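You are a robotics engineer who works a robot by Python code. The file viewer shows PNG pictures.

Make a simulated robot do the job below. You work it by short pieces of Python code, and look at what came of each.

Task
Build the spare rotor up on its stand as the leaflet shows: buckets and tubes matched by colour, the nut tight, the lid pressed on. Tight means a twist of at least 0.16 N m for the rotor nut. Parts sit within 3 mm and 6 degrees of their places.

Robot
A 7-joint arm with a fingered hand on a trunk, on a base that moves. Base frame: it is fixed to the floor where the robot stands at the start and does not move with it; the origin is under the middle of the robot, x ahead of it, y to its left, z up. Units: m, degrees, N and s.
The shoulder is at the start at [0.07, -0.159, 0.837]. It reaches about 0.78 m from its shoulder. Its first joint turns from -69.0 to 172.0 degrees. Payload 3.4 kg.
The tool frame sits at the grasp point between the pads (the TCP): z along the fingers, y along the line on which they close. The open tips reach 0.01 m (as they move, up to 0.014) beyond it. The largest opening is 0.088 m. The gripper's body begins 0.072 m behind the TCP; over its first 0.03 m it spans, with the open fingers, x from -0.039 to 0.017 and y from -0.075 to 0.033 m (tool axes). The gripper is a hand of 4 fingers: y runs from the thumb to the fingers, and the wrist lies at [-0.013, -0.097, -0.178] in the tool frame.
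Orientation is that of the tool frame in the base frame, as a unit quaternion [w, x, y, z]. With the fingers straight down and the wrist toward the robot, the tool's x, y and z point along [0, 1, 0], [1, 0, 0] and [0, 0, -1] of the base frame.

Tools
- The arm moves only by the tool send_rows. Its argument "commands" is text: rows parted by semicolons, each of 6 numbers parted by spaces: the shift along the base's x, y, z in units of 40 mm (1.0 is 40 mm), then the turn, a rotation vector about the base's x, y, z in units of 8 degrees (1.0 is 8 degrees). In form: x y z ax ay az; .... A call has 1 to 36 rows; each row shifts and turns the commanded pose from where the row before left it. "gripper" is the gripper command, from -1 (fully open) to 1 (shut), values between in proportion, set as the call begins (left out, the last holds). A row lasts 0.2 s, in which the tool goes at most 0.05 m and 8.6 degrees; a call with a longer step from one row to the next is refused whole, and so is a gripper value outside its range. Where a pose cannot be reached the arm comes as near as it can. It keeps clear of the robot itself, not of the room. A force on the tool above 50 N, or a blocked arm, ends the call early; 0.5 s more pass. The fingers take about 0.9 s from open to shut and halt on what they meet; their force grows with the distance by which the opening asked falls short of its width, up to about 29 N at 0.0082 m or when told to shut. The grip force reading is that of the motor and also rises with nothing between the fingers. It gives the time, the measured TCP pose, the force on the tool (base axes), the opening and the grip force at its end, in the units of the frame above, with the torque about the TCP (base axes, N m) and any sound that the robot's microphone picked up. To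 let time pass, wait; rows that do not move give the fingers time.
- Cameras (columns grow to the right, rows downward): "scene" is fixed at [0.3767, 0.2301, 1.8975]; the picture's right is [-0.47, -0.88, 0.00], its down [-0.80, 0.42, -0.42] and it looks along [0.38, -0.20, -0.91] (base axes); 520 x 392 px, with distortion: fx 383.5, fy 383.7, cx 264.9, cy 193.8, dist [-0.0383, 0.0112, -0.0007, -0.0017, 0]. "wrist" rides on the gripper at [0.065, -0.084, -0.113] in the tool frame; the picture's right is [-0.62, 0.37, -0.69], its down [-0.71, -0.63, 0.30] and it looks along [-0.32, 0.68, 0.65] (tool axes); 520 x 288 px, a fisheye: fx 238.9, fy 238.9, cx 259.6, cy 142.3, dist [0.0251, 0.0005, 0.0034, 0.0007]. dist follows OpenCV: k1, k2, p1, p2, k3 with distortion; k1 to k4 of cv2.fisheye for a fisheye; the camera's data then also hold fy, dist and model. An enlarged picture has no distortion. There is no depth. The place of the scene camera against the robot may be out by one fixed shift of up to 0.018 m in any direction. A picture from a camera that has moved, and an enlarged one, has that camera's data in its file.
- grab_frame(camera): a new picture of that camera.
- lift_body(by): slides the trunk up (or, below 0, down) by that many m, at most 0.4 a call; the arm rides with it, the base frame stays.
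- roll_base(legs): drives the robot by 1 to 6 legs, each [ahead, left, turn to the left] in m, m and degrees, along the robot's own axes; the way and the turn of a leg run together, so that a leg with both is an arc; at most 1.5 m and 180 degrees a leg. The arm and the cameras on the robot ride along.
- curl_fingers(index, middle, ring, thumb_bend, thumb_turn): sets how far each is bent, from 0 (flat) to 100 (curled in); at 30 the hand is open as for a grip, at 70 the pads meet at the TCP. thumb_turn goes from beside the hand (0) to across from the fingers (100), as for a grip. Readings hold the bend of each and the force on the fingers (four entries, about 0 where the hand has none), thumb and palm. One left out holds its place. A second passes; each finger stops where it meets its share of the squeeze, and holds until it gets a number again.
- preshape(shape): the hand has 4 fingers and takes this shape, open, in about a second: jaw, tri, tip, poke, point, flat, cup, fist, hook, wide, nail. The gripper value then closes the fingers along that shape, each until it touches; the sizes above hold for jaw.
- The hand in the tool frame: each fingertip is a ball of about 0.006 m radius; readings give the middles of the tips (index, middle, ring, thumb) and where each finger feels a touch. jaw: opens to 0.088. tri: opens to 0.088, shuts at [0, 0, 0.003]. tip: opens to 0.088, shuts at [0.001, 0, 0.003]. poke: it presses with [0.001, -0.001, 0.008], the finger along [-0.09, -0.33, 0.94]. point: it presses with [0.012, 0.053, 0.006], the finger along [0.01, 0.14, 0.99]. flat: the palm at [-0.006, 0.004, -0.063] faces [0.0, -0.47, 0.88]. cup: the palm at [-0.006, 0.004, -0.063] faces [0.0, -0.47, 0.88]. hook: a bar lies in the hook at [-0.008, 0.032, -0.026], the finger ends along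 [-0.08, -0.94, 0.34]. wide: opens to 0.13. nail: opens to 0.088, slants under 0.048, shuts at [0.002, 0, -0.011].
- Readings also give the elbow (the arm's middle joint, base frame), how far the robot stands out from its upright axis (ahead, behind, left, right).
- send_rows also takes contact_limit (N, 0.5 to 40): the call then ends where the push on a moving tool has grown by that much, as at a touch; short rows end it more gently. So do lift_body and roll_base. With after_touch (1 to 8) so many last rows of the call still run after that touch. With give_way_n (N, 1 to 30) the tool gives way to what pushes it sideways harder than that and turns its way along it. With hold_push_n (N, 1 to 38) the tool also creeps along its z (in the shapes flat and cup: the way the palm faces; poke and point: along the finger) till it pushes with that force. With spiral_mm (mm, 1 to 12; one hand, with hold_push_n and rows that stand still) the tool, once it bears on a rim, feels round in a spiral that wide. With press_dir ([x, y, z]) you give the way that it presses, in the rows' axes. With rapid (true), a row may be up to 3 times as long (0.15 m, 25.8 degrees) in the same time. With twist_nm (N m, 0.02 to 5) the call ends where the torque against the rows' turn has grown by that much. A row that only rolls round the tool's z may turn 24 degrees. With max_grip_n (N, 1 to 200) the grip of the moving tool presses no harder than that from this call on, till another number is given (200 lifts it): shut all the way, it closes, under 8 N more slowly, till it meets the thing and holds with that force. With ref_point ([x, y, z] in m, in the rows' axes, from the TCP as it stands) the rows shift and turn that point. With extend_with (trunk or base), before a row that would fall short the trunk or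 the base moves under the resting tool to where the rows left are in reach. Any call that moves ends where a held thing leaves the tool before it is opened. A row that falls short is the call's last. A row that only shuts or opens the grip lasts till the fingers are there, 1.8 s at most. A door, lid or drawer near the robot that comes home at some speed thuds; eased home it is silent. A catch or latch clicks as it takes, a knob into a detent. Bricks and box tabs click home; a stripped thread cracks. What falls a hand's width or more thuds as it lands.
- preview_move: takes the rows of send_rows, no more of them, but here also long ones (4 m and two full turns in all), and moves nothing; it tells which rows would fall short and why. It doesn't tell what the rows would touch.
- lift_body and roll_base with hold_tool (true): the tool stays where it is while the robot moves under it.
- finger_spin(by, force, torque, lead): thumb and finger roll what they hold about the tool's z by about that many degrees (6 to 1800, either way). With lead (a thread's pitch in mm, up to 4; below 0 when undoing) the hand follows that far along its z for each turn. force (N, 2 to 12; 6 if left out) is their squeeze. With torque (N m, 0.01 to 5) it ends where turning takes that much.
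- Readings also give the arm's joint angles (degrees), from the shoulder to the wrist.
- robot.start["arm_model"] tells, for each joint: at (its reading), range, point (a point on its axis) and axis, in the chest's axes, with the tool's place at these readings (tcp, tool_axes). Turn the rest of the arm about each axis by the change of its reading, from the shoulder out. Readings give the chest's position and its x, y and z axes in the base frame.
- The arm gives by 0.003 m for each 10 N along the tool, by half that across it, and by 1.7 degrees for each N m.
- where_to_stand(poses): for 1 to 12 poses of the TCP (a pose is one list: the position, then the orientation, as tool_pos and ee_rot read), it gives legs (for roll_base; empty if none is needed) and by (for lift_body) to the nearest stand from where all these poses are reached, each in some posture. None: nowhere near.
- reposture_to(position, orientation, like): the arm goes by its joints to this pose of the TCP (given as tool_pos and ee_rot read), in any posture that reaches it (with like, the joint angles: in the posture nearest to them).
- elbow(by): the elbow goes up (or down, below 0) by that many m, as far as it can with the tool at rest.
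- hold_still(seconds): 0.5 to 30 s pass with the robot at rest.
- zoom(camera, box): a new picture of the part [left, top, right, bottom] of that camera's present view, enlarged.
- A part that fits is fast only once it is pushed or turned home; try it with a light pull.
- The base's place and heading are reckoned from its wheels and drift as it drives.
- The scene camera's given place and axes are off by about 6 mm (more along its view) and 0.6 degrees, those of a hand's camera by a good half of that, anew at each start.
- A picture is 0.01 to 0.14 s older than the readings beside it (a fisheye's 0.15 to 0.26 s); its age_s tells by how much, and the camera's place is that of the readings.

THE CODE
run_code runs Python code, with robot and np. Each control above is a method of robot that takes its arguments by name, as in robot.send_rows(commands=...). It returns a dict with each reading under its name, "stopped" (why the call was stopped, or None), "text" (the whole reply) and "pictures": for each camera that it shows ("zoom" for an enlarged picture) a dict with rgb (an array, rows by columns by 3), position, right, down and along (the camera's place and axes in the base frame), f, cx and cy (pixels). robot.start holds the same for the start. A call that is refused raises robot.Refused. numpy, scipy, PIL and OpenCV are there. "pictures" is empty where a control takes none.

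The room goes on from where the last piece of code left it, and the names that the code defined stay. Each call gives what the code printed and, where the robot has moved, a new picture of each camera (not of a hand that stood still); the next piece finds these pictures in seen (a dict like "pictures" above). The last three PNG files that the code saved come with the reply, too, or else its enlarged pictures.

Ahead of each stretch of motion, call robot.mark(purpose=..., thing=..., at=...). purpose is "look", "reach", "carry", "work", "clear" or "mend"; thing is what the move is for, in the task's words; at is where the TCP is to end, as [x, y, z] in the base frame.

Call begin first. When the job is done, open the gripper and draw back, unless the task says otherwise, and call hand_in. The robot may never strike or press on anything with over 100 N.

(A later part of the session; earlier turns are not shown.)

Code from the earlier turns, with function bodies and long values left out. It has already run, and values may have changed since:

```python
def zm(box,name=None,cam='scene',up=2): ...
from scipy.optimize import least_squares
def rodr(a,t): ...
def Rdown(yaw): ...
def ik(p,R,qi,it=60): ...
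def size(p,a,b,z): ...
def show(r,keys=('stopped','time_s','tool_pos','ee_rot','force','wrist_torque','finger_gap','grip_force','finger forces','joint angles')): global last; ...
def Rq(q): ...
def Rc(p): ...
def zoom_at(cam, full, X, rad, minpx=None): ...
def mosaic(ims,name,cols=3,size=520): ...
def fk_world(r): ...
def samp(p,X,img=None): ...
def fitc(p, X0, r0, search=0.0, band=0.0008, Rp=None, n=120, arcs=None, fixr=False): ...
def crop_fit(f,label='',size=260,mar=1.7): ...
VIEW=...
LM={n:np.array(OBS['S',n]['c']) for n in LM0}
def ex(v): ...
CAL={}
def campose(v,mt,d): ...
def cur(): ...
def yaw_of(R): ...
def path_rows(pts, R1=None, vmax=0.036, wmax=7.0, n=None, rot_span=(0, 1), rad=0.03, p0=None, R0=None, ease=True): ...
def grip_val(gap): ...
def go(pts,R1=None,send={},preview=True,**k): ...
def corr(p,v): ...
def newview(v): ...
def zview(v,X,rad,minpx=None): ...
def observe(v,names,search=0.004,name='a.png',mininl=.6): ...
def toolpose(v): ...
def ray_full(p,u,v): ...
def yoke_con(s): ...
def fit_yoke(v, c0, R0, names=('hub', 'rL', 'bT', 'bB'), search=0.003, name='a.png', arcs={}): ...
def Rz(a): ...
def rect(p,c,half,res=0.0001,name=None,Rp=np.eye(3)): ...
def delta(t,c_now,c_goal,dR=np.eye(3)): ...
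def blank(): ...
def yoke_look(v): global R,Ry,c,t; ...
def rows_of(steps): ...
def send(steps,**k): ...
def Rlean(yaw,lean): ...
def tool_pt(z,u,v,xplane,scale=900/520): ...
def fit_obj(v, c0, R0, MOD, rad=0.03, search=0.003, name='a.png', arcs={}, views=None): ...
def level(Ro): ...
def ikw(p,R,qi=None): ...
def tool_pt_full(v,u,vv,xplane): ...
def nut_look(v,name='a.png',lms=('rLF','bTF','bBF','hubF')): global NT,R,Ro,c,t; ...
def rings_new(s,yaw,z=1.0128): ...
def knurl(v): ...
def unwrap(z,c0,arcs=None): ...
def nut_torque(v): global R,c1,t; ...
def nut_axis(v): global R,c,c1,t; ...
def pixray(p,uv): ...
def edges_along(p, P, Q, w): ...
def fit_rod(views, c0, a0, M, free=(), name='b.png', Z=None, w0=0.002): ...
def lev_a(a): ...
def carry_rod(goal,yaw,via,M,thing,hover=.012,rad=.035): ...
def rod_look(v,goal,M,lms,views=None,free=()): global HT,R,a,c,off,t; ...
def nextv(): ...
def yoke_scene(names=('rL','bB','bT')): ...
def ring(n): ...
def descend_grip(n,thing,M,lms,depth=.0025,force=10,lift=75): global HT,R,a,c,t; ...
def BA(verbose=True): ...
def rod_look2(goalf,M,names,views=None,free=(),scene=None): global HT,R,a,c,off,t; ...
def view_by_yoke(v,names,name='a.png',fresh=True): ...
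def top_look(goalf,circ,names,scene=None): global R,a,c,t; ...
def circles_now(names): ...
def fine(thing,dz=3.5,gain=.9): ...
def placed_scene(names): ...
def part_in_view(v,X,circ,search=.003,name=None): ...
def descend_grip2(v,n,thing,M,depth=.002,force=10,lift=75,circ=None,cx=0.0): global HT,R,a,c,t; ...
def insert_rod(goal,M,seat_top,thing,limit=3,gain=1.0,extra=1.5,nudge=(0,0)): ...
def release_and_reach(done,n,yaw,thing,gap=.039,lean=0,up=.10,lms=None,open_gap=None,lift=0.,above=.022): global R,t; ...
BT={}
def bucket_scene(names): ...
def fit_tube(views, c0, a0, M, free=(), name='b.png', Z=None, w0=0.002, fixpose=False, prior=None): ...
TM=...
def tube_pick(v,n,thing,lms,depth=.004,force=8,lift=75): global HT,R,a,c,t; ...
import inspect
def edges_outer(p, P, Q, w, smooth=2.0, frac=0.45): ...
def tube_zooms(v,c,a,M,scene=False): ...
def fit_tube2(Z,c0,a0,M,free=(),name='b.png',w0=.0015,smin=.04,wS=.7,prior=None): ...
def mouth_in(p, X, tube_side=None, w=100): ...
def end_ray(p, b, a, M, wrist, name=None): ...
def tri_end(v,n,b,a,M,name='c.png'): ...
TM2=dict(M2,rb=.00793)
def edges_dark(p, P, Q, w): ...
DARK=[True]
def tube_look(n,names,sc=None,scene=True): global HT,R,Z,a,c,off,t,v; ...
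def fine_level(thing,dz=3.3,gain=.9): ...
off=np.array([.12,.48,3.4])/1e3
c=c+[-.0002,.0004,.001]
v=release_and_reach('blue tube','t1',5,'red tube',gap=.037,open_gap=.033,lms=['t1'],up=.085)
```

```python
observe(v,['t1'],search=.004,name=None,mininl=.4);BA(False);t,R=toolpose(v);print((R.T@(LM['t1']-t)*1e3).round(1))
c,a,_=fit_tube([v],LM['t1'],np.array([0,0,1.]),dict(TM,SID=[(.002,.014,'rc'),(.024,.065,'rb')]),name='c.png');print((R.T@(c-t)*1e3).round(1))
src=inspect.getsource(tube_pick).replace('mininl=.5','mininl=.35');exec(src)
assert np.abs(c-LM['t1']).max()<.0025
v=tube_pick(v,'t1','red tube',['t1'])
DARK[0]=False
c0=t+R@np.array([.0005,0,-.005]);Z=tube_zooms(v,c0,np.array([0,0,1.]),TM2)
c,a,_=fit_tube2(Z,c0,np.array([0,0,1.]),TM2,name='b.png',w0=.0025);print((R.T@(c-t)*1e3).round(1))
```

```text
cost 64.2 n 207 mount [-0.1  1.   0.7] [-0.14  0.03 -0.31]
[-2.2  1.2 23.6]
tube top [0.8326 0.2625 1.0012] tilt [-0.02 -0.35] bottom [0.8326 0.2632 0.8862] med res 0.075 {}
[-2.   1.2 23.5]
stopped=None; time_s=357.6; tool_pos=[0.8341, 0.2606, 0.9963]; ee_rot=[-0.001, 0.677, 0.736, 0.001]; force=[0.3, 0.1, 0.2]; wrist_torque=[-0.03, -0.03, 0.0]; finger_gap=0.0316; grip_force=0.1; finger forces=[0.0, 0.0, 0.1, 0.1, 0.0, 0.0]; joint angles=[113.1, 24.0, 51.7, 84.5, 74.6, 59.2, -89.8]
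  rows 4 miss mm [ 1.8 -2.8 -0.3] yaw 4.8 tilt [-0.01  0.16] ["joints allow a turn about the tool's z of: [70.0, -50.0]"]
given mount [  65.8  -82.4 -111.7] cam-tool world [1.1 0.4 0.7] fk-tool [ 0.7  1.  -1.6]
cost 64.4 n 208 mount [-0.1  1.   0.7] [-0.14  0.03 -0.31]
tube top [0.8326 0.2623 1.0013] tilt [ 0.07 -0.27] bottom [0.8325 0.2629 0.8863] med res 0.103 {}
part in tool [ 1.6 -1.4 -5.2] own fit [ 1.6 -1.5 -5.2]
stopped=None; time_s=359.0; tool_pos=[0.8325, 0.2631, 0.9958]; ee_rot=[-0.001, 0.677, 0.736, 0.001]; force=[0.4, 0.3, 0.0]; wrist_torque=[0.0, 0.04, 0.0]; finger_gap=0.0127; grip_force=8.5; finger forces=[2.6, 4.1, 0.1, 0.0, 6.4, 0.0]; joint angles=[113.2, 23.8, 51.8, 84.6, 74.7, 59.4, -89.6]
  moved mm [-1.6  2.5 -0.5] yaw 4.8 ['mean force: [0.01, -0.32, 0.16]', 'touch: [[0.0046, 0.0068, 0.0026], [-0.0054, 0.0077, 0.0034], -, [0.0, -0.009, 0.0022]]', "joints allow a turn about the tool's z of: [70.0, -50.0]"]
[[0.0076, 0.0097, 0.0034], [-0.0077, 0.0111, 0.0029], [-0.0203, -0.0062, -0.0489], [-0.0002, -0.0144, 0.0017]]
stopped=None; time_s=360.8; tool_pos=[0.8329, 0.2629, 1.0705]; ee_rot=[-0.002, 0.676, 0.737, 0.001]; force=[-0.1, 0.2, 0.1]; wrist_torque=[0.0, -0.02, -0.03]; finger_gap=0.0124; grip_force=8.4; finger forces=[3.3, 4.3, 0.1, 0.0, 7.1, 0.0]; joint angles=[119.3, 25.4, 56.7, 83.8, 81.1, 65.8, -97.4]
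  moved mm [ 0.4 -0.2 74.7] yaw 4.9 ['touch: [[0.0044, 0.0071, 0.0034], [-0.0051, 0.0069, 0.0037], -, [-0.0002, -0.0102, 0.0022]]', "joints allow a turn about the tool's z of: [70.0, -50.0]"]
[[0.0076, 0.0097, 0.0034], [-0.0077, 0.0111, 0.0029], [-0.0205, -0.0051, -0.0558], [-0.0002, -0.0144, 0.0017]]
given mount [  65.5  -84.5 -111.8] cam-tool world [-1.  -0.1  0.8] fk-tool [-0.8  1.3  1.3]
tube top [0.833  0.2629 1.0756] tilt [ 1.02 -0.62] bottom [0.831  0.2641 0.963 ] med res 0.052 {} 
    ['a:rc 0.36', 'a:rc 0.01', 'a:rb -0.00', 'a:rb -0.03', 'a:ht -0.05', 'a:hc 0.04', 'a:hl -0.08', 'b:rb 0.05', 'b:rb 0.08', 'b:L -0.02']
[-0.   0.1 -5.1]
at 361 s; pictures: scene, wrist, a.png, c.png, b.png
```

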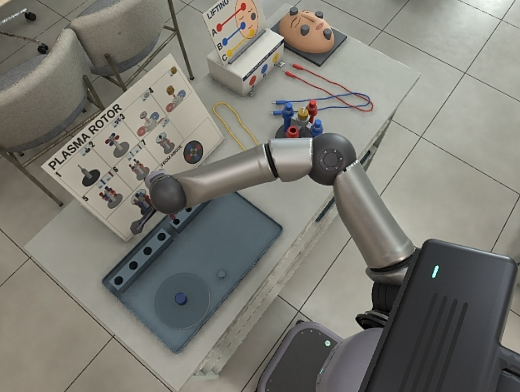

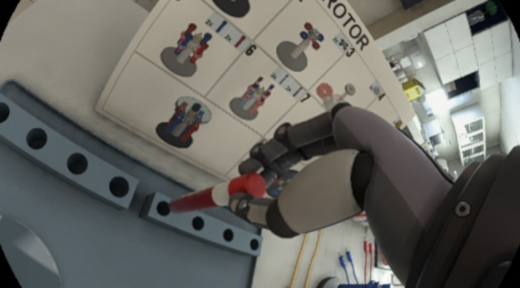

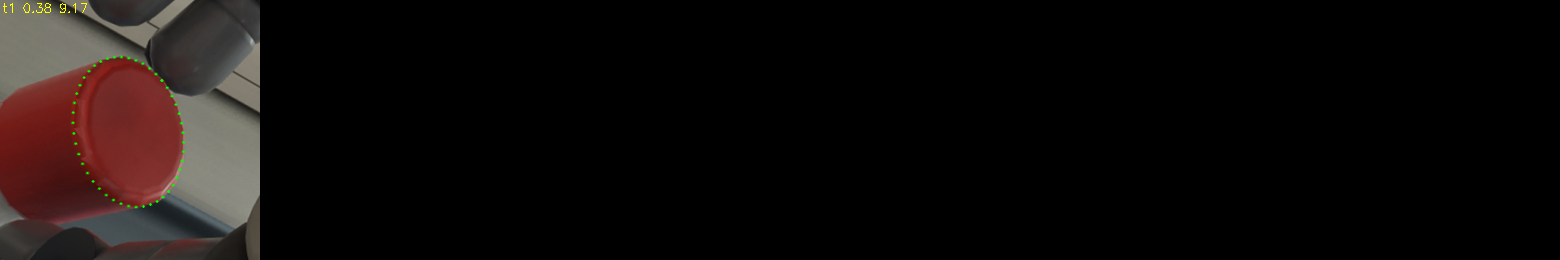

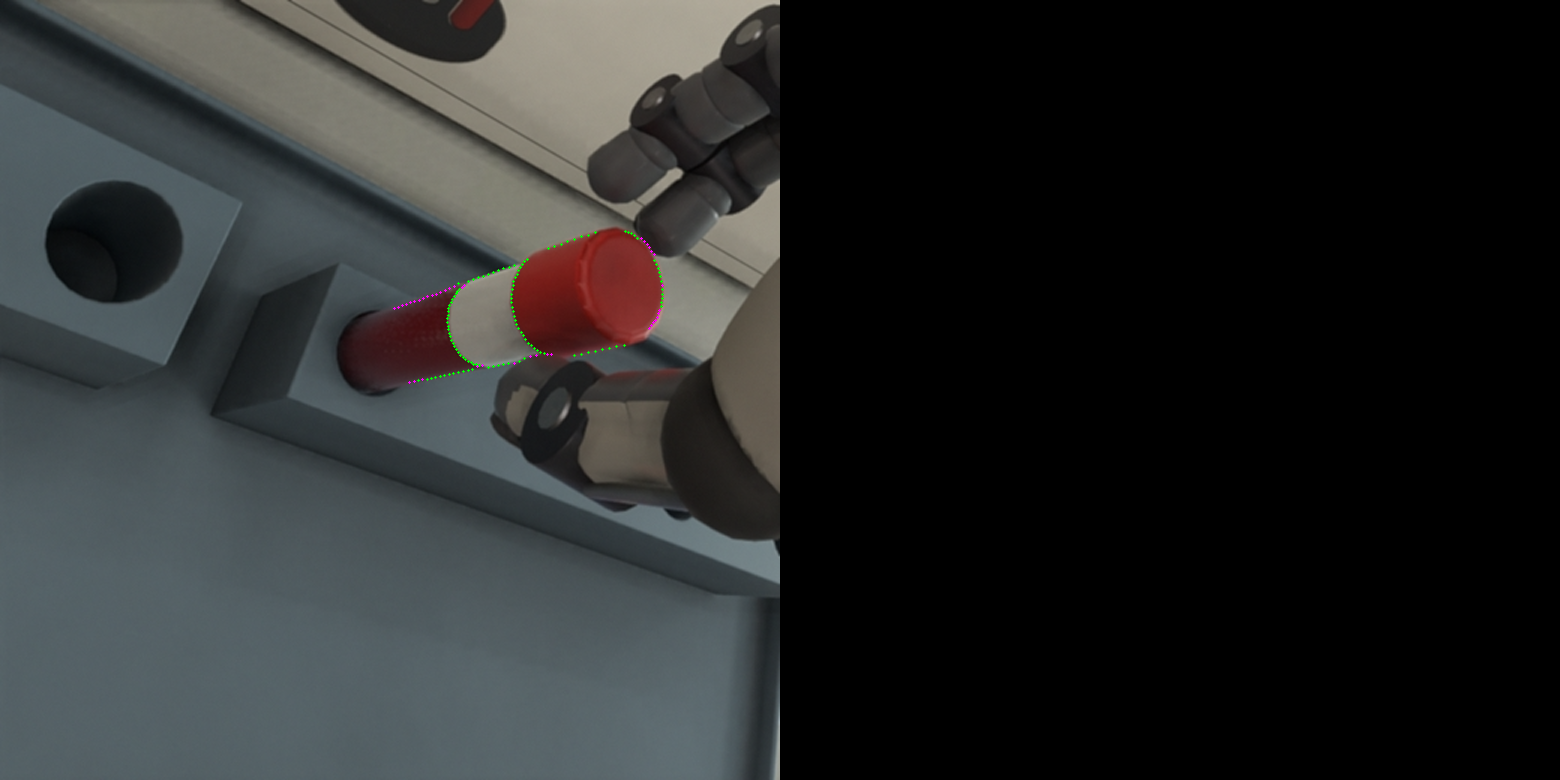

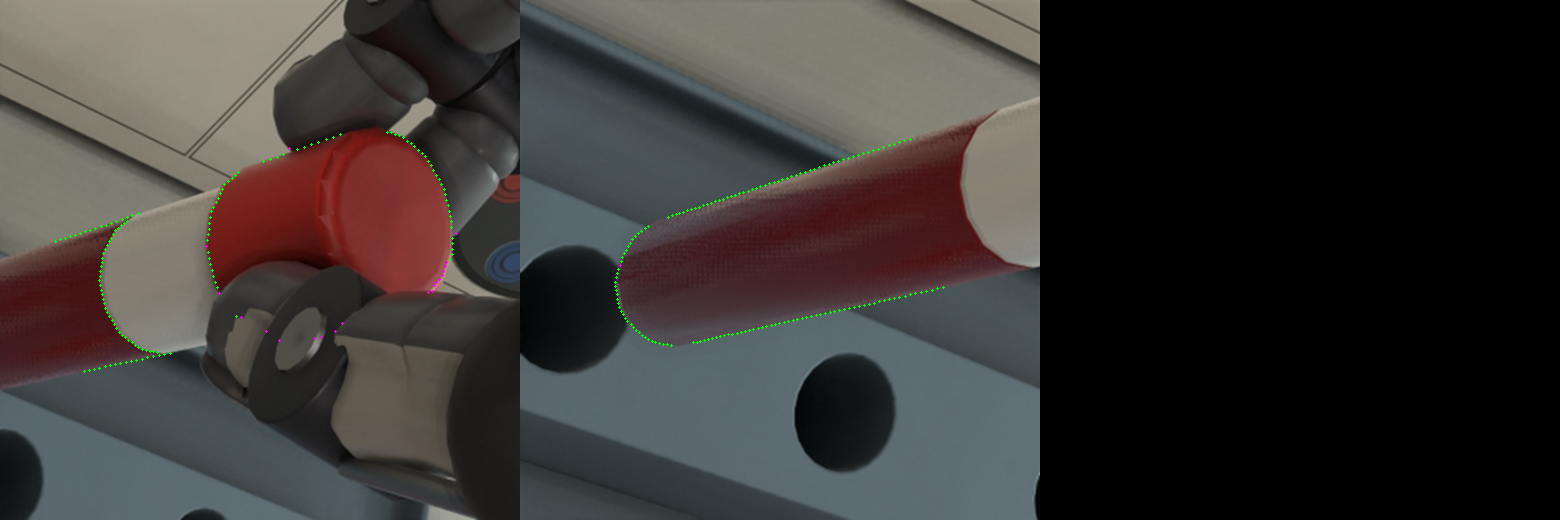

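```python
HT=(R.T@(c-t),R.T@a);p=cur()[0]
carry_rod(BT['rL'],-22,[[p[0]+.004,p[1]-.04,1.125],1.15],TM2,'red tube',hover=.007,rad=.035)
show(robot.hold_still(seconds=.5))
X=tube_look('rL',['stud','nut'])
```

```text
stopped=None; time_s=364.1; tool_pos=[0.8924, -0.1261, 1.1207]; ee_rot=[0.006, 0.829, 0.56, 0.0]; force=[0.2, -0.2, -0.8]; wrist_torque=[-0.03, -0.01, 0.02]; finger_gap=0.0122; grip_force=8.2; finger forces=[3.4, 4.6, 0.1, 0.0, 6.8, 0.1]; joint angles=[148.1, 78.0, 42.2, 94.2, 67.6, 80.8, -118.3]
miss [1.1 0.6 1.8] [[0.0076, 0.0097, 0.0034], [-0.007, 0.0103, 0.0036], [-0.021, -0.0035, -0.0553], [-0.0002, -0.0144, 0.0017]]
stopped=None; time_s=364.6; tool_pos=[0.8923, -0.1261, 1.1205]; ee_rot=[0.006, 0.829, 0.56, 0.0]; force=[0.7, 0.1, -0.6]; wrist_torque=[-0.03, 0.03, 0.01]; finger_gap=0.0121; grip_force=7.9; finger forces=[3.7, 5.3, 0.1, 0.0, 7.2, 0.0]; joint angles=[148.1, 78.0, 42.2, 94.2, 67.6, 80.8, -118.3]
given mount [  64.5  -83.5 -112.2] cam-tool world [-0.3 -0.9  1.2] fk-tool [-1.2 -0.3  0.9]
   nut 0.52 [ 0.05 -0.05  0.02] 0.04
view shift [ 2.2 -1.1  0.4] [-0.01 -0.02  0.1 ]
carried over [ 2.68 -0.23  9.03]
tube top [ 0.8945 -0.1277  1.1261] tilt [ 0.43 -0.48] bottom [ 0.8937 -0.1267  1.0135] med res 0.057 {} 
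    ['a:rc -0.03', 'a:rc 0.00', 'a:rb 0.11', 'a:rb -0.05', 'a:ht -0.01', 'a:hc 0.04', 'a:hl -0.06', 'b:rb 0.02', 'b:rb 0.09', 'b:L -0.01']
W86 top in tool [-0.4  0.3 -5.2] end - mouth by hand camera [ 2.37 -0.05  9.09]
   W86 mouth - known [ 0.47 -0.02  0.  ] 0.21 [28, 36] end [ 1.82 -0.1   9.1 ] 0.05
   S mouth - known [ 0.02 -0.03  0.  ] 0.05 [75, 109] end [0.6  0.01 8.07] 0.09
   end - mouth by both views [ 3.01 -1.96  4.01] gap 0.55
at 365 s; pictures: scene, wrist, b.png, c.png
```

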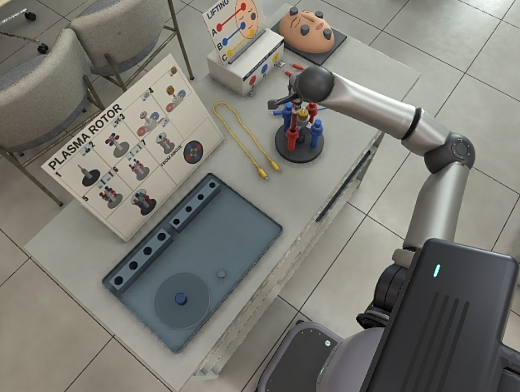

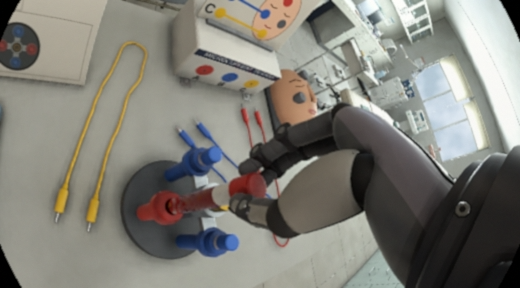

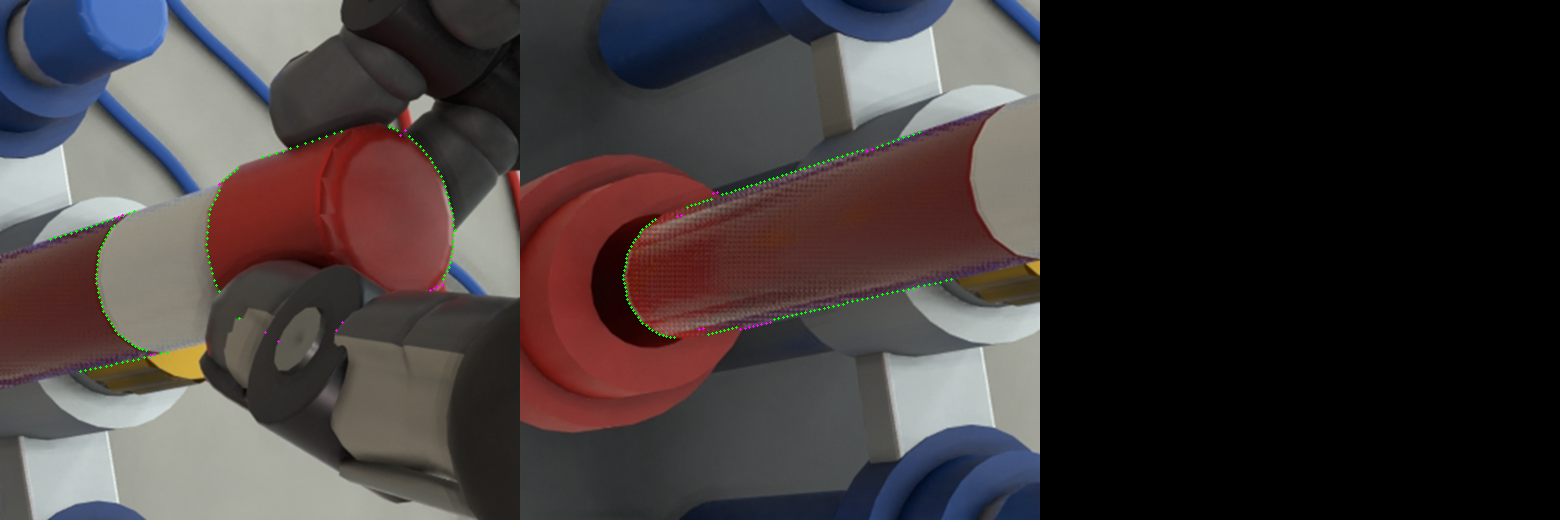

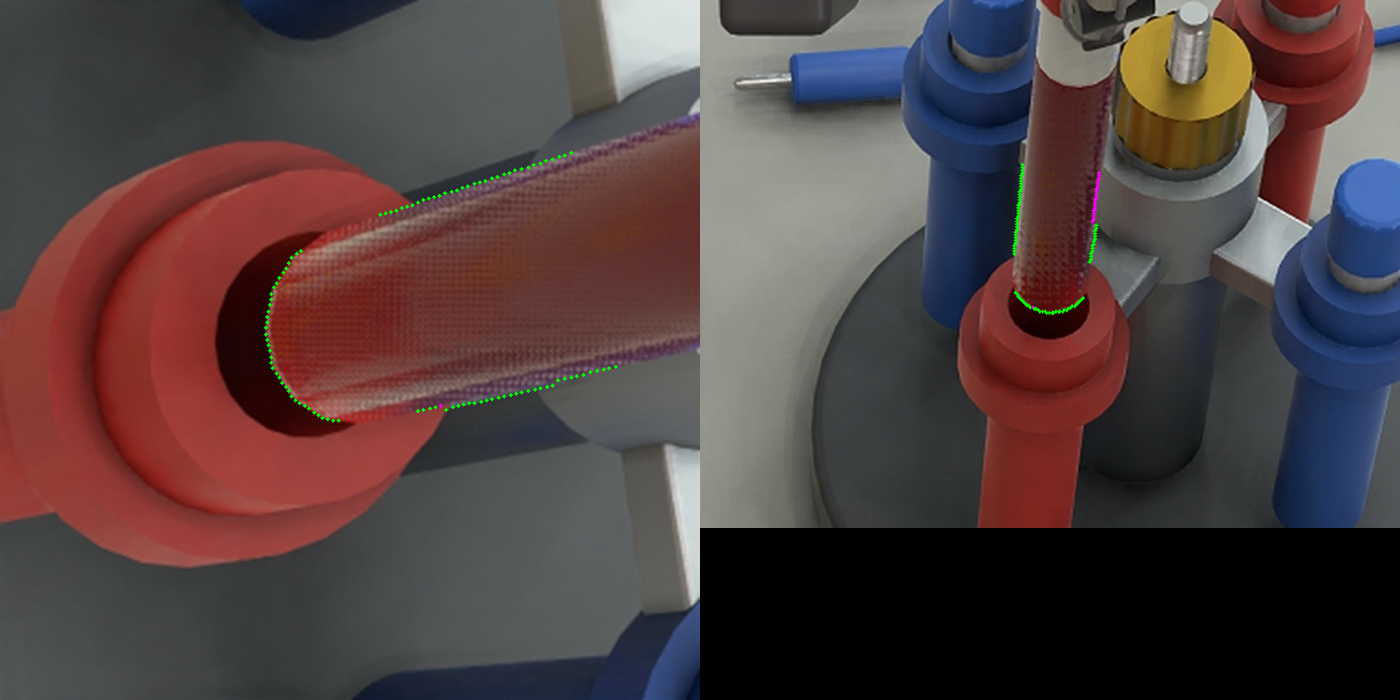

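```python
def mouth_in(p,X,tube_side=None,w=100):
    az=np.degrees(np.arctan2(*(p['position']-X)[[1,0]]));c=fitc(p,np.array(X),.00849,search=.0035,arcs=[(az-70,az+70)],fixr=True)['c']
    f=fitc(p,c,.01389,arcs=[(az-110,az+110)],fixr=True)
    if f is None or f['inl']<.6: c=fitc(p,np.array(X),.01389,search=.003,arcs=[(az-120,az+120)],fixr=True)['c']
    for it in range(3):
        F=[fitc(p,c,r,band=.0008,arcs=[(az-ww,az+ww)],fixr=True,n=180) for r,ww in ((.00849,w-25),(.01389,w+20))];F=[(f,r) for f,r in zip(F,(.00849,.01389)) if f]
        o=least_squares(lambda x:np.concatenate([np.linalg.norm(f['pts'][:,:2]-x,axis=1)-r for f,r in F])*1e3,c[:2],loss='cauchy',f_scale=.1,x_scale=1e-3);c=np.r_[o.x,X[2]]
    return c,np.median(np.abs(o.fun)),[len(f['pts']) for f,r in F]
def tube_look_mouth(n,new=True):
    global v,t,R,c,a,HT,off,Z
    DARK[0]=True
    if new: v=nextv();newview(v)
    VIEW[v]['skip']=True;CAL[v]=np.zeros(6)
    m,e,k=mouth_in(zview(v,BT[n],.022),BT[n]);CAL[v][:3]=BT[n]-m;print('view shift',(CAL[v][:3]*1e3).round(1),e,k)
    t,R=toolpose(v);c0=t+R@HT[0];a0=R@HT[1]
    Z=tube_zooms(v,c0,a0,TM2);c,a,_=fit_tube2(Z,c0,a0,TM2,name=None,w0=.0012);off=c-TM2['L']*a-BT[n]
    print(v,'top in tool',(R.T@(c-t)*1e3).round(1),'end - mouth by hand camera',(off*1e3).round(2));HT=(R.T@(c-t),R.T@a)
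    return tri_end(v,n,c-TM2['L']*a,a,TM2)
X=tube_look_mouth('rL',False)
```

```text
view shift [-0.4 -1.   0. ] 0.03141894664165576 [75, 104]
tube top [ 0.8919 -0.1275  1.1258] tilt [ 0.42 -0.49] bottom [ 0.8911 -0.1265  1.0131] med res 0.059 {} 
    ['a:rc -0.02', 'a:rc 0.01', 'a:rb 0.14', 'a:rb -0.07', 'a:ht -0.02', 'a:hc 0.02', 'a:hl -0.06', 'b:rb 0.01', 'b:rb 0.10', 'b:L -0.01']
W86 top in tool [-0.4  0.2 -5.3] end - mouth by hand camera [-0.19  0.17  8.76]
   W86 mouth - known [-2.7   3.58  0.  ] 0.08 [34, 52] end [ 2.42 -3.49  8.77] 0.05
   S mouth - known [ 0.05 -0.04  0.  ] 0.05 [75, 113] end [0.14 0.34 8.92] 0.07
   end - mouth by both views [ 3.25 -3.47  4.3 ] gap 3.52
at 365 s; pictures: c.png
```

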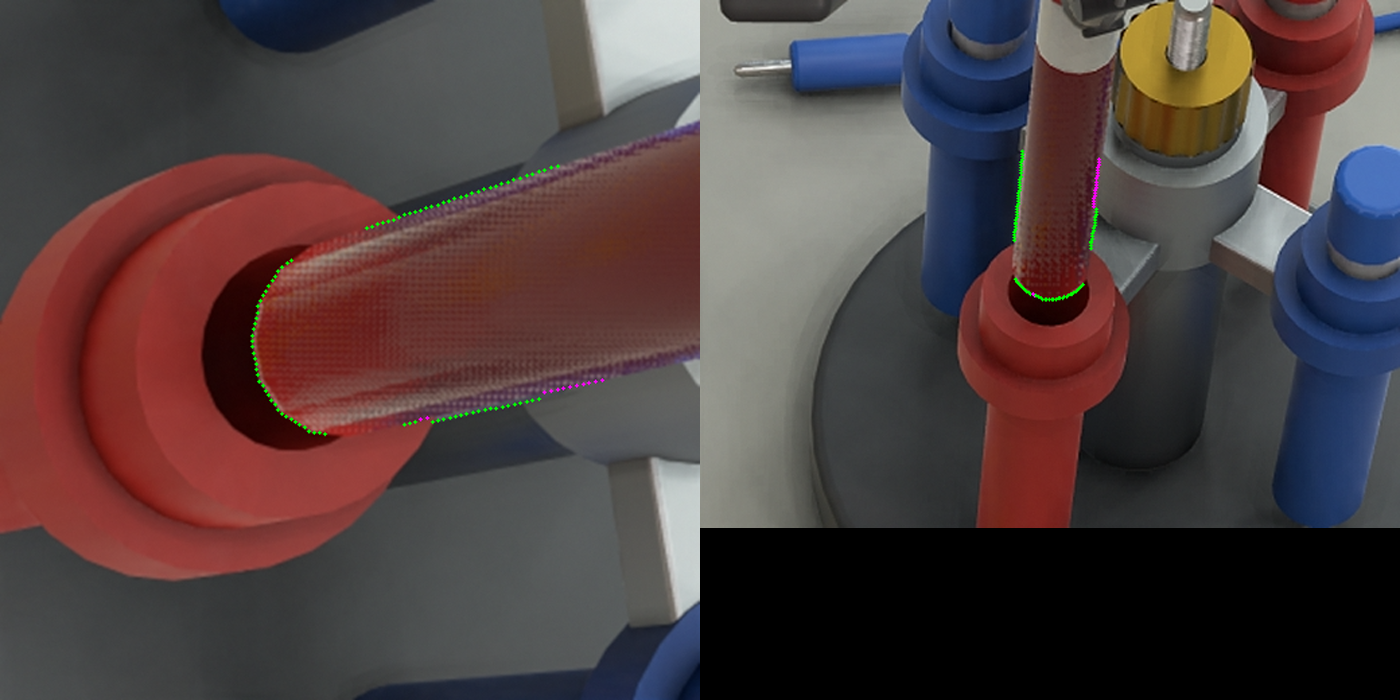

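```python
def mouth_in(p,X,tube_side=None,w=100):
    az=np.degrees(np.arctan2(*(p['position']-X)[[1,0]]));best=None
    for d in [(0,0),(1,0),(-1,0),(0,1),(0,-1),(1,1),(-1,-1),(1,-1),(-1,1),(2,0),(-2,0),(0,2),(0,-2)]:
        c=np.array(X)+np.r_[d,0]*.001
        for it in range(3):
            F=[fitc(p,c,r,band=.0008,arcs=[(az-ww,az+ww)],fixr=True,n=180) for r,ww in ((.00849,w-25),(.01389,w+20))];F=[(f,r) for f,r in zip(F,(.00849,.01389)) if f]
            if not F: break
            o=least_squares(lambda x:np.concatenate([np.linalg.norm(f['pts'][:,:2]-x,axis=1)-r for f,r in F])*1e3,c[:2],loss='cauchy',f_scale=.1,x_scale=1e-3);c=np.r_[o.x,X[2]]
        if F:
            sc=(np.abs(o.fun)<.1).sum()
            if best is None or sc>best[0]: best=(sc,c,np.median(np.abs(o.fun)),[len(f['pts']) for f,r in F])
            if sc>140: break
    return best[1:]
off=np.array([-.5,.6,9.9])/1e3
fine('red tube',dz=3.4,gain=.9);show(robot.hold_still(seconds=.5))
X=tube_look_mouth('rL')
```

```text
stopped=None; time_s=365.4; tool_pos=[0.8916, -0.1276, 1.1146]; ee_rot=[0.006, 0.829, 0.56, -0.001]; force=[0.0, -0.6, -1.2]; wrist_torque=[-0.01, 0.04, 0.01]; finger_gap=0.0119; grip_force=8.7; finger forces=[3.7, 5.3, 0.1, 0.1, 7.3, 0.0]; joint angles=[147.7, 78.6, 41.8, 94.7, 67.0, 80.2, -117.9]
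  moved mm [-0.7 -1.5 -5.9] yaw -21.9 ['touch: [[0.0049, 0.0069, 0.0031], [-0.0053, 0.0073, 0.0031], -, [-0.001, -0.0098, 0.002]]', "joints allow a turn about the tool's z of: [100.0, -40.0]"]
stopped=None; time_s=365.9; tool_pos=[0.8915, -0.1275, 1.1144]; ee_rot=[0.006, 0.829, 0.56, 0.0]; force=[0.3, -0.6, -0.6]; wrist_torque=[0.0, 0.01, -0.03]; finger_gap=0.0119; grip_force=8.4; finger forces=[3.7, 5.4, 0.1, 0.0, 7.3, 0.0]; joint angles=[147.7, 78.6, 41.8, 94.7, 67.0, 80.2, -117.8]
given mount [  65.7  -84.7 -110.1] cam-tool world [-1.   0.7 -0.9] fk-tool [-0.7  0.4 -0.2]
view shift [ 0.2 -0.   0. ] 0.037119730606082965 [75, 92]
tube top [ 0.8914 -0.1276  1.1199] tilt [ 0.18 -0.42] bottom [ 0.891  -0.1267  1.0072] med res 0.064 {} 
    ['a:rc 0.06', 'a:rc 0.03', 'a:rb 0.11', 'a:rb -0.09', 'a:ht 0.00', 'a:hc 0.04', 'a:hl -0.06', 'b:rb 0.03', 'b:rb 0.08', 'b:L -0.01']
W87 top in tool [-0.2 -0.2 -5.5] end - mouth by hand camera [-0.28 -0.07  2.85]
   W87 mouth - known [-0. -0.  0.] 0.04 [75, 92] end [-0.3  -0.09  2.85] 0.02
   S mouth - known [ 0.05 -0.04  0.  ] 0.05 [75, 112] end [-0.12  0.21  2.87] 0.11
   end - mouth by both views [-0.5   0.37  3.6 ] gap 0.26
at 366 s; pictures: scene, wrist, c.png
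```

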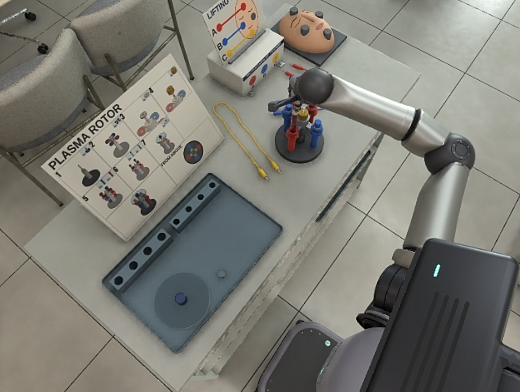

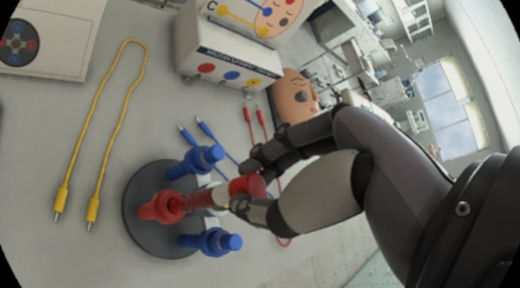

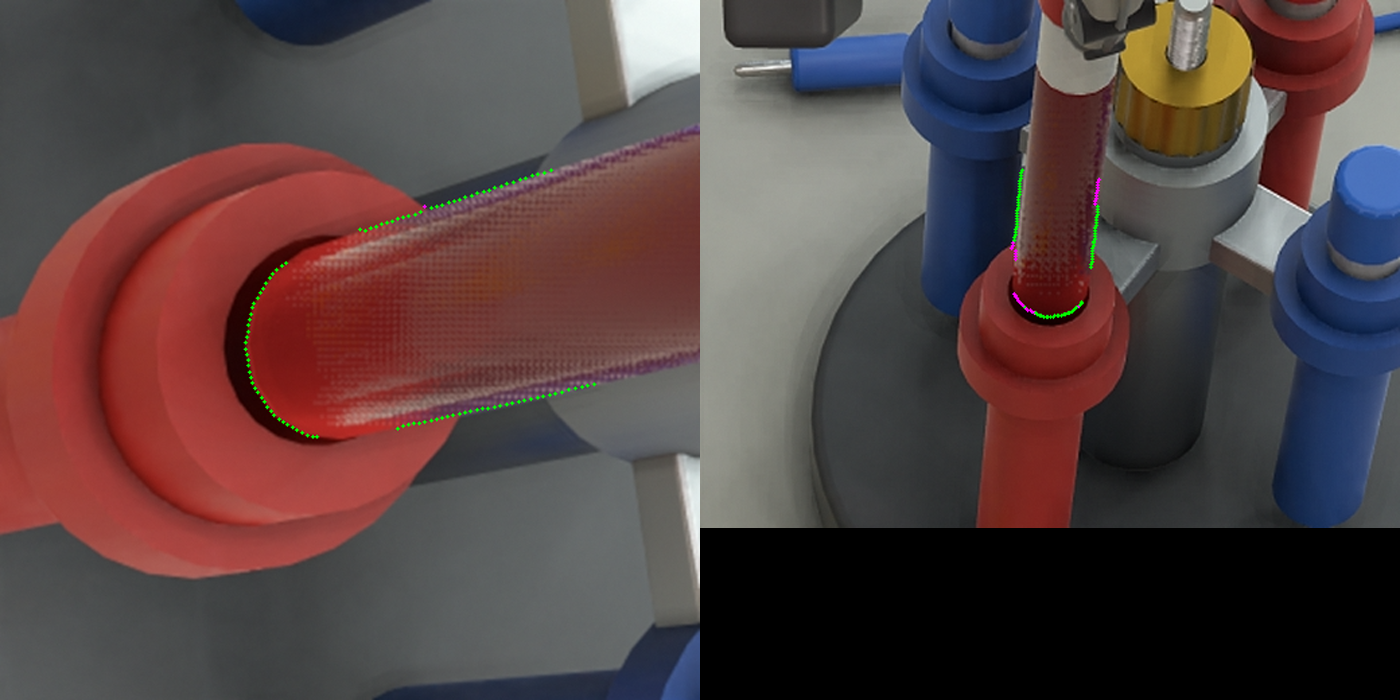

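```python
off=np.array([-.52,.36,3.6])/1e3
r=insert_rod(BT['rL'],TM2,.021,'red tube',limit=2.5,gain=.9)
print(LM['knob'])
mosaic([zview('S',LM['knob']-[0,0,.015],.085)['rgb'],zview('S',LM['knob']-[0,0,.015],.03)['rgb']],'a.png',2,780)
z1=zm((120,175,170,225));z2=zm((140,120,190,170));mosaic([z1['rgb'],z2['rgb']],'b.png',2,780)
```

```text
stopped=stopped in row 22: the force on the tool changed by as much as was asked; the commanded pose now lies on the row's line, as far along as the tool got; time_s=371.1; tool_pos=[0.8922, -0.1262, 1.0203]; ee_rot=[0.007, 0.829, 0.56, 0.001]; force=[0.0, 0.6, 1.3]; wrist_torque=[0.03, -0.02, 0.01]; finger_gap=0.012; grip_force=7.9; finger forces=[3.6, 5.5, 0.0, 0.1, 7.1, 0.0]; joint angles=[139.8, 81.1, 35.7, 97.9, 60.4, 69.3, -109.1]
  moved mm [  0.7   1.3 -94.1] yaw -21.9 ['touch: [[0.0048, 0.0072, 0.0028], [-0.0053, 0.007, 0.0032], -, [0.0005, -0.0104, 0.0019]]', "joints allow a turn about the tool's z of: [110.0, -40.0]", "stopped in row 22: the force on the tool changed by as much as was asked; the commanded pose now lies on the row's line, as far along as the tool got"]
[0.6431 0.3332 0.9204]
at 371 s; pictures: scene, wrist, a.png, b.png
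```

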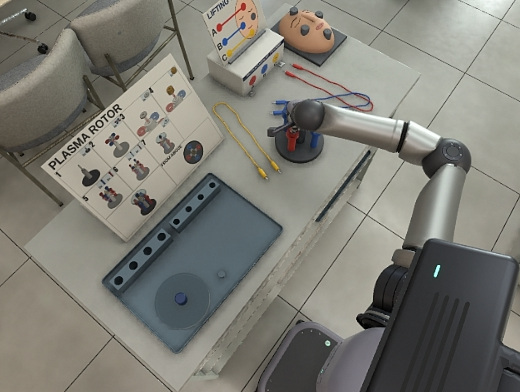

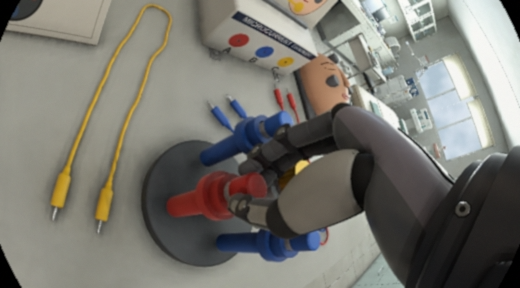

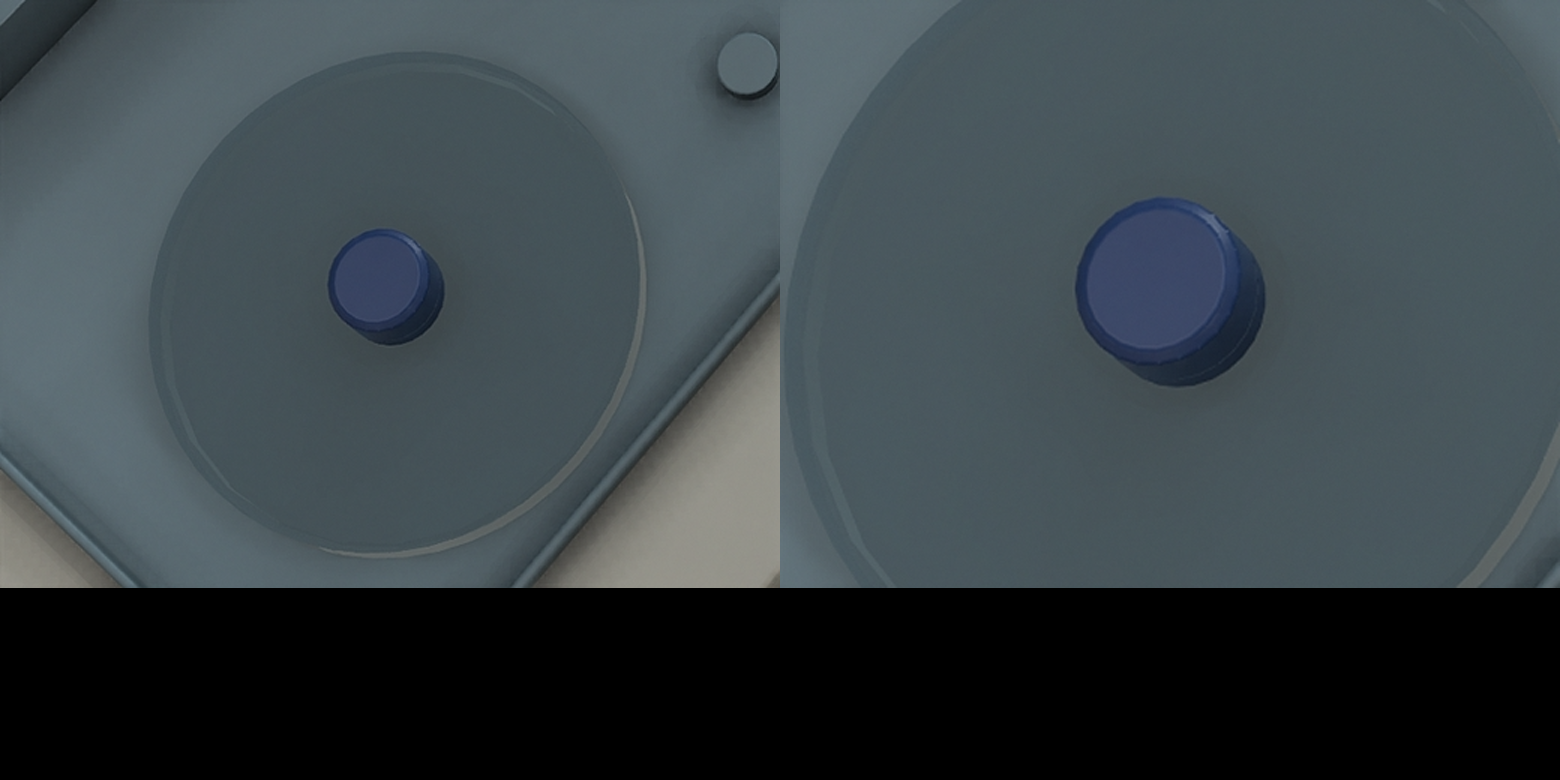

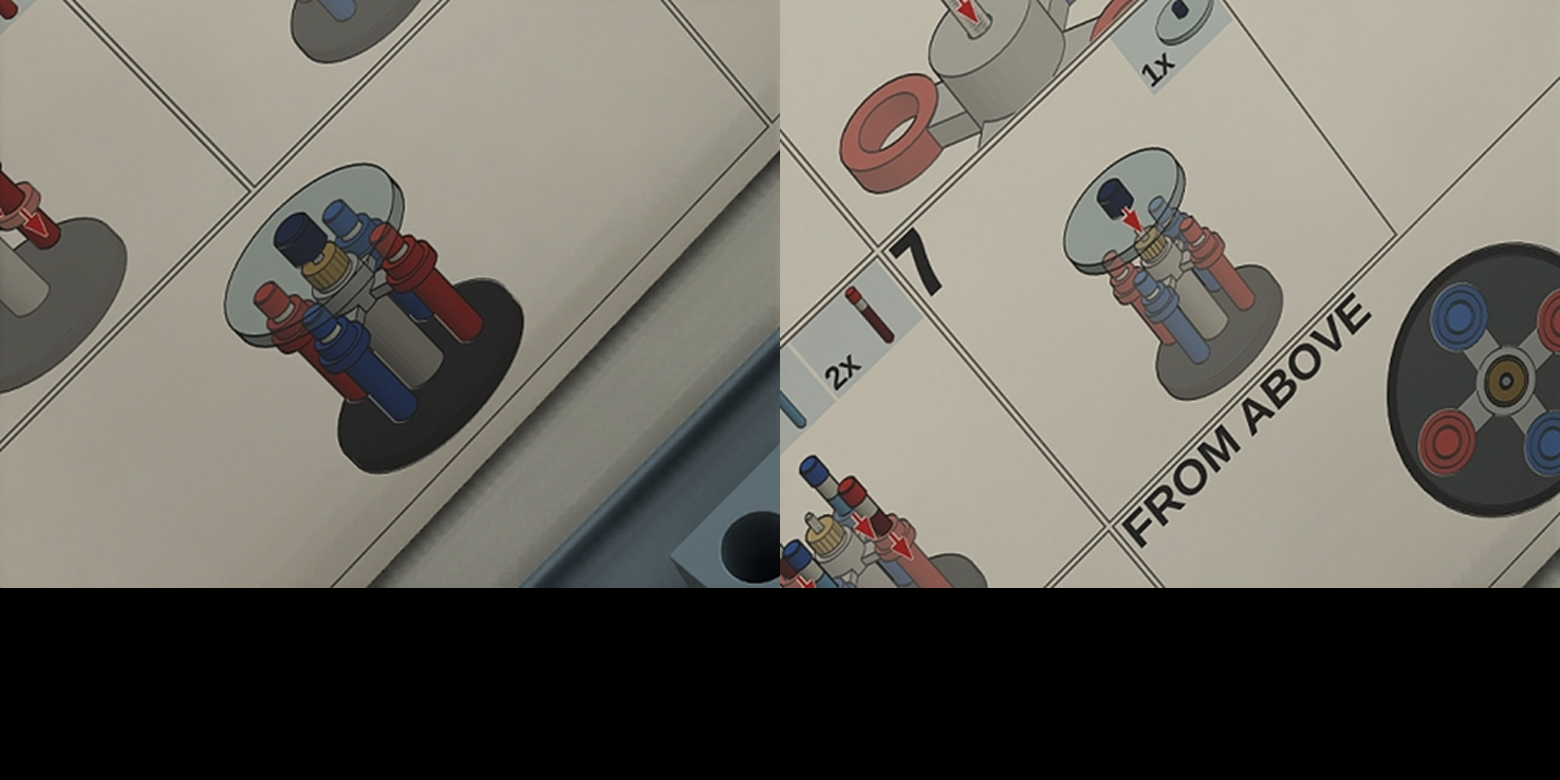

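```python
for yw in (5,15,25):
    tgt=LM['knob']+[0,0,-.006];pv=robot.preview_move(commands=path_rows([[.89,-.126,1.105],tgt+[0,0,.08],tgt],Rdown(yw),vmax=.04,rad=.04,rot_span=(.18,.86)));print(yw,pv['text'][:300])
print({k:x.round(4) for k,x in LM.items()})
```

```text
5 every row is in reach
fingertips at the last pose, as now bent (base frame): [[0.652, 0.341, 0.913], [0.654, 0.327, 0.913], [0.641, 0.312, 0.971], [0.63, 0.332, 0.914]]
15 every row is in reach
fingertips at the last pose, as now bent (base frame): [[0.65, 0.342, 0.913], [0.655, 0.329, 0.913], [0.645, 0.312, 0.971], [0.63, 0.329, 0.914]]
25 every row is in reach
fingertips at the last pose, as now bent (base frame): [[0.649, 0.343, 0.913], [0.656, 0.331, 0.913], [0.648, 0.312, 0.971], [0.631, 0.327, 0.914]]
{'hub': array([0.7413, 0.1457, 0.9141]), 'rR': array([0.7224, 0.1016, 0.8941]), 'bB': array([0.6971, 0.1647, 0.8941]), 'rL': array([0.7602, 0.1898, 0.8941]), 'bT': array([0.7854, 0.1268, 0.8941]), 'washer': array([0.7718, 0.2904, 0.8881]), 'nut': array([0.7475, 0.3539, 0.9002]), 'stud': array([ 0.9128, -0.17  ,  1.0506]), 'post': array([ 0.9128, -0.17  ,  0.9825]), 'b1': array([0.7559, 0.4522, 0.9821]), 'b2': array([0.7747, 0.4059, 0.9821]), 'b3': array([0.7934, 0.3597, 0.9821]), 'b4': array([0.8122, 0.3134, 0.9821]), 't1': array([0.8326, 0.2623, 1.0012]), 't2': array([0.8503, 0.2188, 1.0012]), 't3': array([0.8681, 0.1752, 1.0012]), 't4': array([0.886 , 0.1318, 1.0013]), 'knob': array([0.6431, 0.3332, 0.9204]), 'hub2': array([0.7426, 0.1997, 0.9141]), 'rR2': array([0.7233, 0.1558, 0.8941]), 'bB2': array([0.6986, 0.2191, 0.8941]), 'rL2': array([0.762 , 0.2436, 0.8941]), 'bT2': array([0.7865, 0.1804, 0.8941]), 'rL7': array([ 0.8927, -0.1285,  1.0765]), 'bB7': array([ 0.8667, -0.1911,  1.0736]), 'bT7':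 array([ 0.9554, -0.1545,  1.0758]), 'rL8': array([ 0.8939, -0.1257,  1.0621]), 'bB8': array([ 0.8702, -0.1893,  1.0622]), 'bT8': array([ 0.9575, -0.1494,  1.0621]), 'rL9': array([ 0.893 , -0.1261,  0.9922]), 'bB9': array([ 0.8695, -0.1898,  0.9924]), 'bT9': array([ 0.9566, -0.1496,  0.9923]), 'hubF': array([ 0.9131, -0.1697,  1.0124]), 'rLF': array([ 0.8929, -0.1261,  0.9923]), 'rRF': array([ 0.9332, -0.2132,  0.9923]), 'bTF': array([ 0.9567, -0.1496,  0.9923]), 'bBF': array([ 0.8695, -0.1898,  0.9923]), 'hubG': array([ 0.9128, -0.1695,  1.0128]), 'rLG': array([ 0.8949, -0.1254,  0.9923]), 'rRG': array([ 0.9311, -0.2143,  0.9923]), 'bTG': array([ 0.9574, -0.1517,  0.9923]), 'bBG': array([ 0.8685, -0.1879,  0.9923]), 'studG': array([ 0.913 , -0.1703,  1.0501])}
at 371 s; pictures: scene, wrist
```

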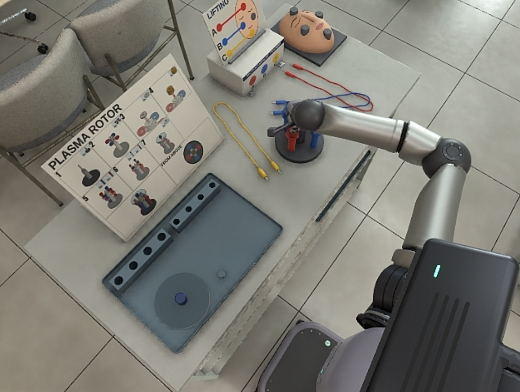

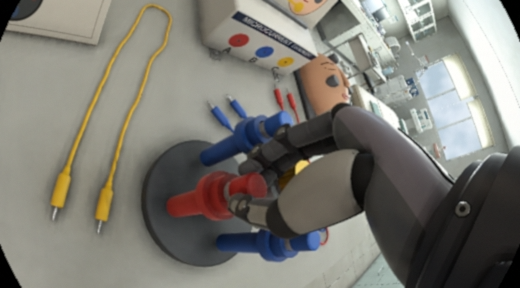

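```python
LIDS=dict(big=zview('S',LM['knob']-[0,0,.015],.085),knob=zview('S',LM['knob']-[0,0,.015],.025))
v=release_and_reach('red tube','knob',15,'lid',gap=.047,open_gap=.031,lms=None,up=.085,above=.024)
show(robot.hold_still(seconds=.5));v=nextv();newview(v);t,R=toolpose(v)
mosaic([zview(v,LM['knob']-[0,0,.015],.085)['rgb'],zview(v,LM['knob']-[0,0,.015],.03)['rgb']],'a.png',2,780)
```

```text
stopped=None; time_s=372.4; tool_pos=[0.8925, -0.1259, 1.0216]; ee_rot=[0.006, 0.829, 0.56, 0.0]; force=[-0.3, -0.2, -0.1]; wrist_torque=[0.01, -0.02, 0.01]; finger_gap=0.0311; grip_force=0.0; finger forces=[0.0, 0.1, 0.0, 0.0, 0.0, 0.1]; joint angles=[139.8, 81.1, 35.7, 97.9, 60.4, 69.3, -109.0]
  moved mm [0.3 0.3 1.3] yaw -21.9 ['mean force: [-0.1, -0.24, 0.68]', "joints allow a turn about the tool's z of: [110.0, -40.0]"]
stopped=None; time_s=376.8; tool_pos=[0.6427, 0.3329, 0.9437]; ee_rot=[0.002, 0.61, 0.792, 0.002]; force=[-0.3, 0.4, -0.6]; wrist_torque=[-0.01, -0.01, 0.04]; finger_gap=0.0453; grip_force=0.2; finger forces=[0.0, 0.0, 0.0, 0.0, 0.0, 0.0]; joint angles=[110.6, 8.3, 55.9, 105.1, 64.8, 68.7, -61.9]
miss [-0.4 -0.3 -0.7] [[0.0073, 0.0291, 0.0033], [-0.0073, 0.0286, 0.0037], [-0.021, -0.0063, -0.0468], [-0.0005, -0.0302, 0.0013]]
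given mount [  67.   -83.  -113.3] cam-tool world [0.1 1.6 2.3] fk-tool [-0.6  0.7  0.3]
W88 seen [] part in tool [ 0.2  0.4 23.3] view [0. 0. 0.]
stopped=None; time_s=377.3; tool_pos=[0.6426, 0.3327, 0.9436]; ee_rot=[0.001, 0.61, 0.792, 0.001]; force=[0.1, -0.7, -0.6]; wrist_torque=[0.02, -0.01, 0.02]; finger_gap=0.0453; grip_force=0.1; finger forces=[0.0, 0.1, 0.0, 0.1, 0.1, 0.1]; joint angles=[110.6, 8.3, 55.9, 105.1, 64.8, 68.7, -61.9]
given mount [  66.9  -83.4 -113.1] cam-tool world [-0.2  1.4  2.1] fk-tool [-0.5  0.9  0.4]
at 377 s; pictures: scene, wrist, a.png
```

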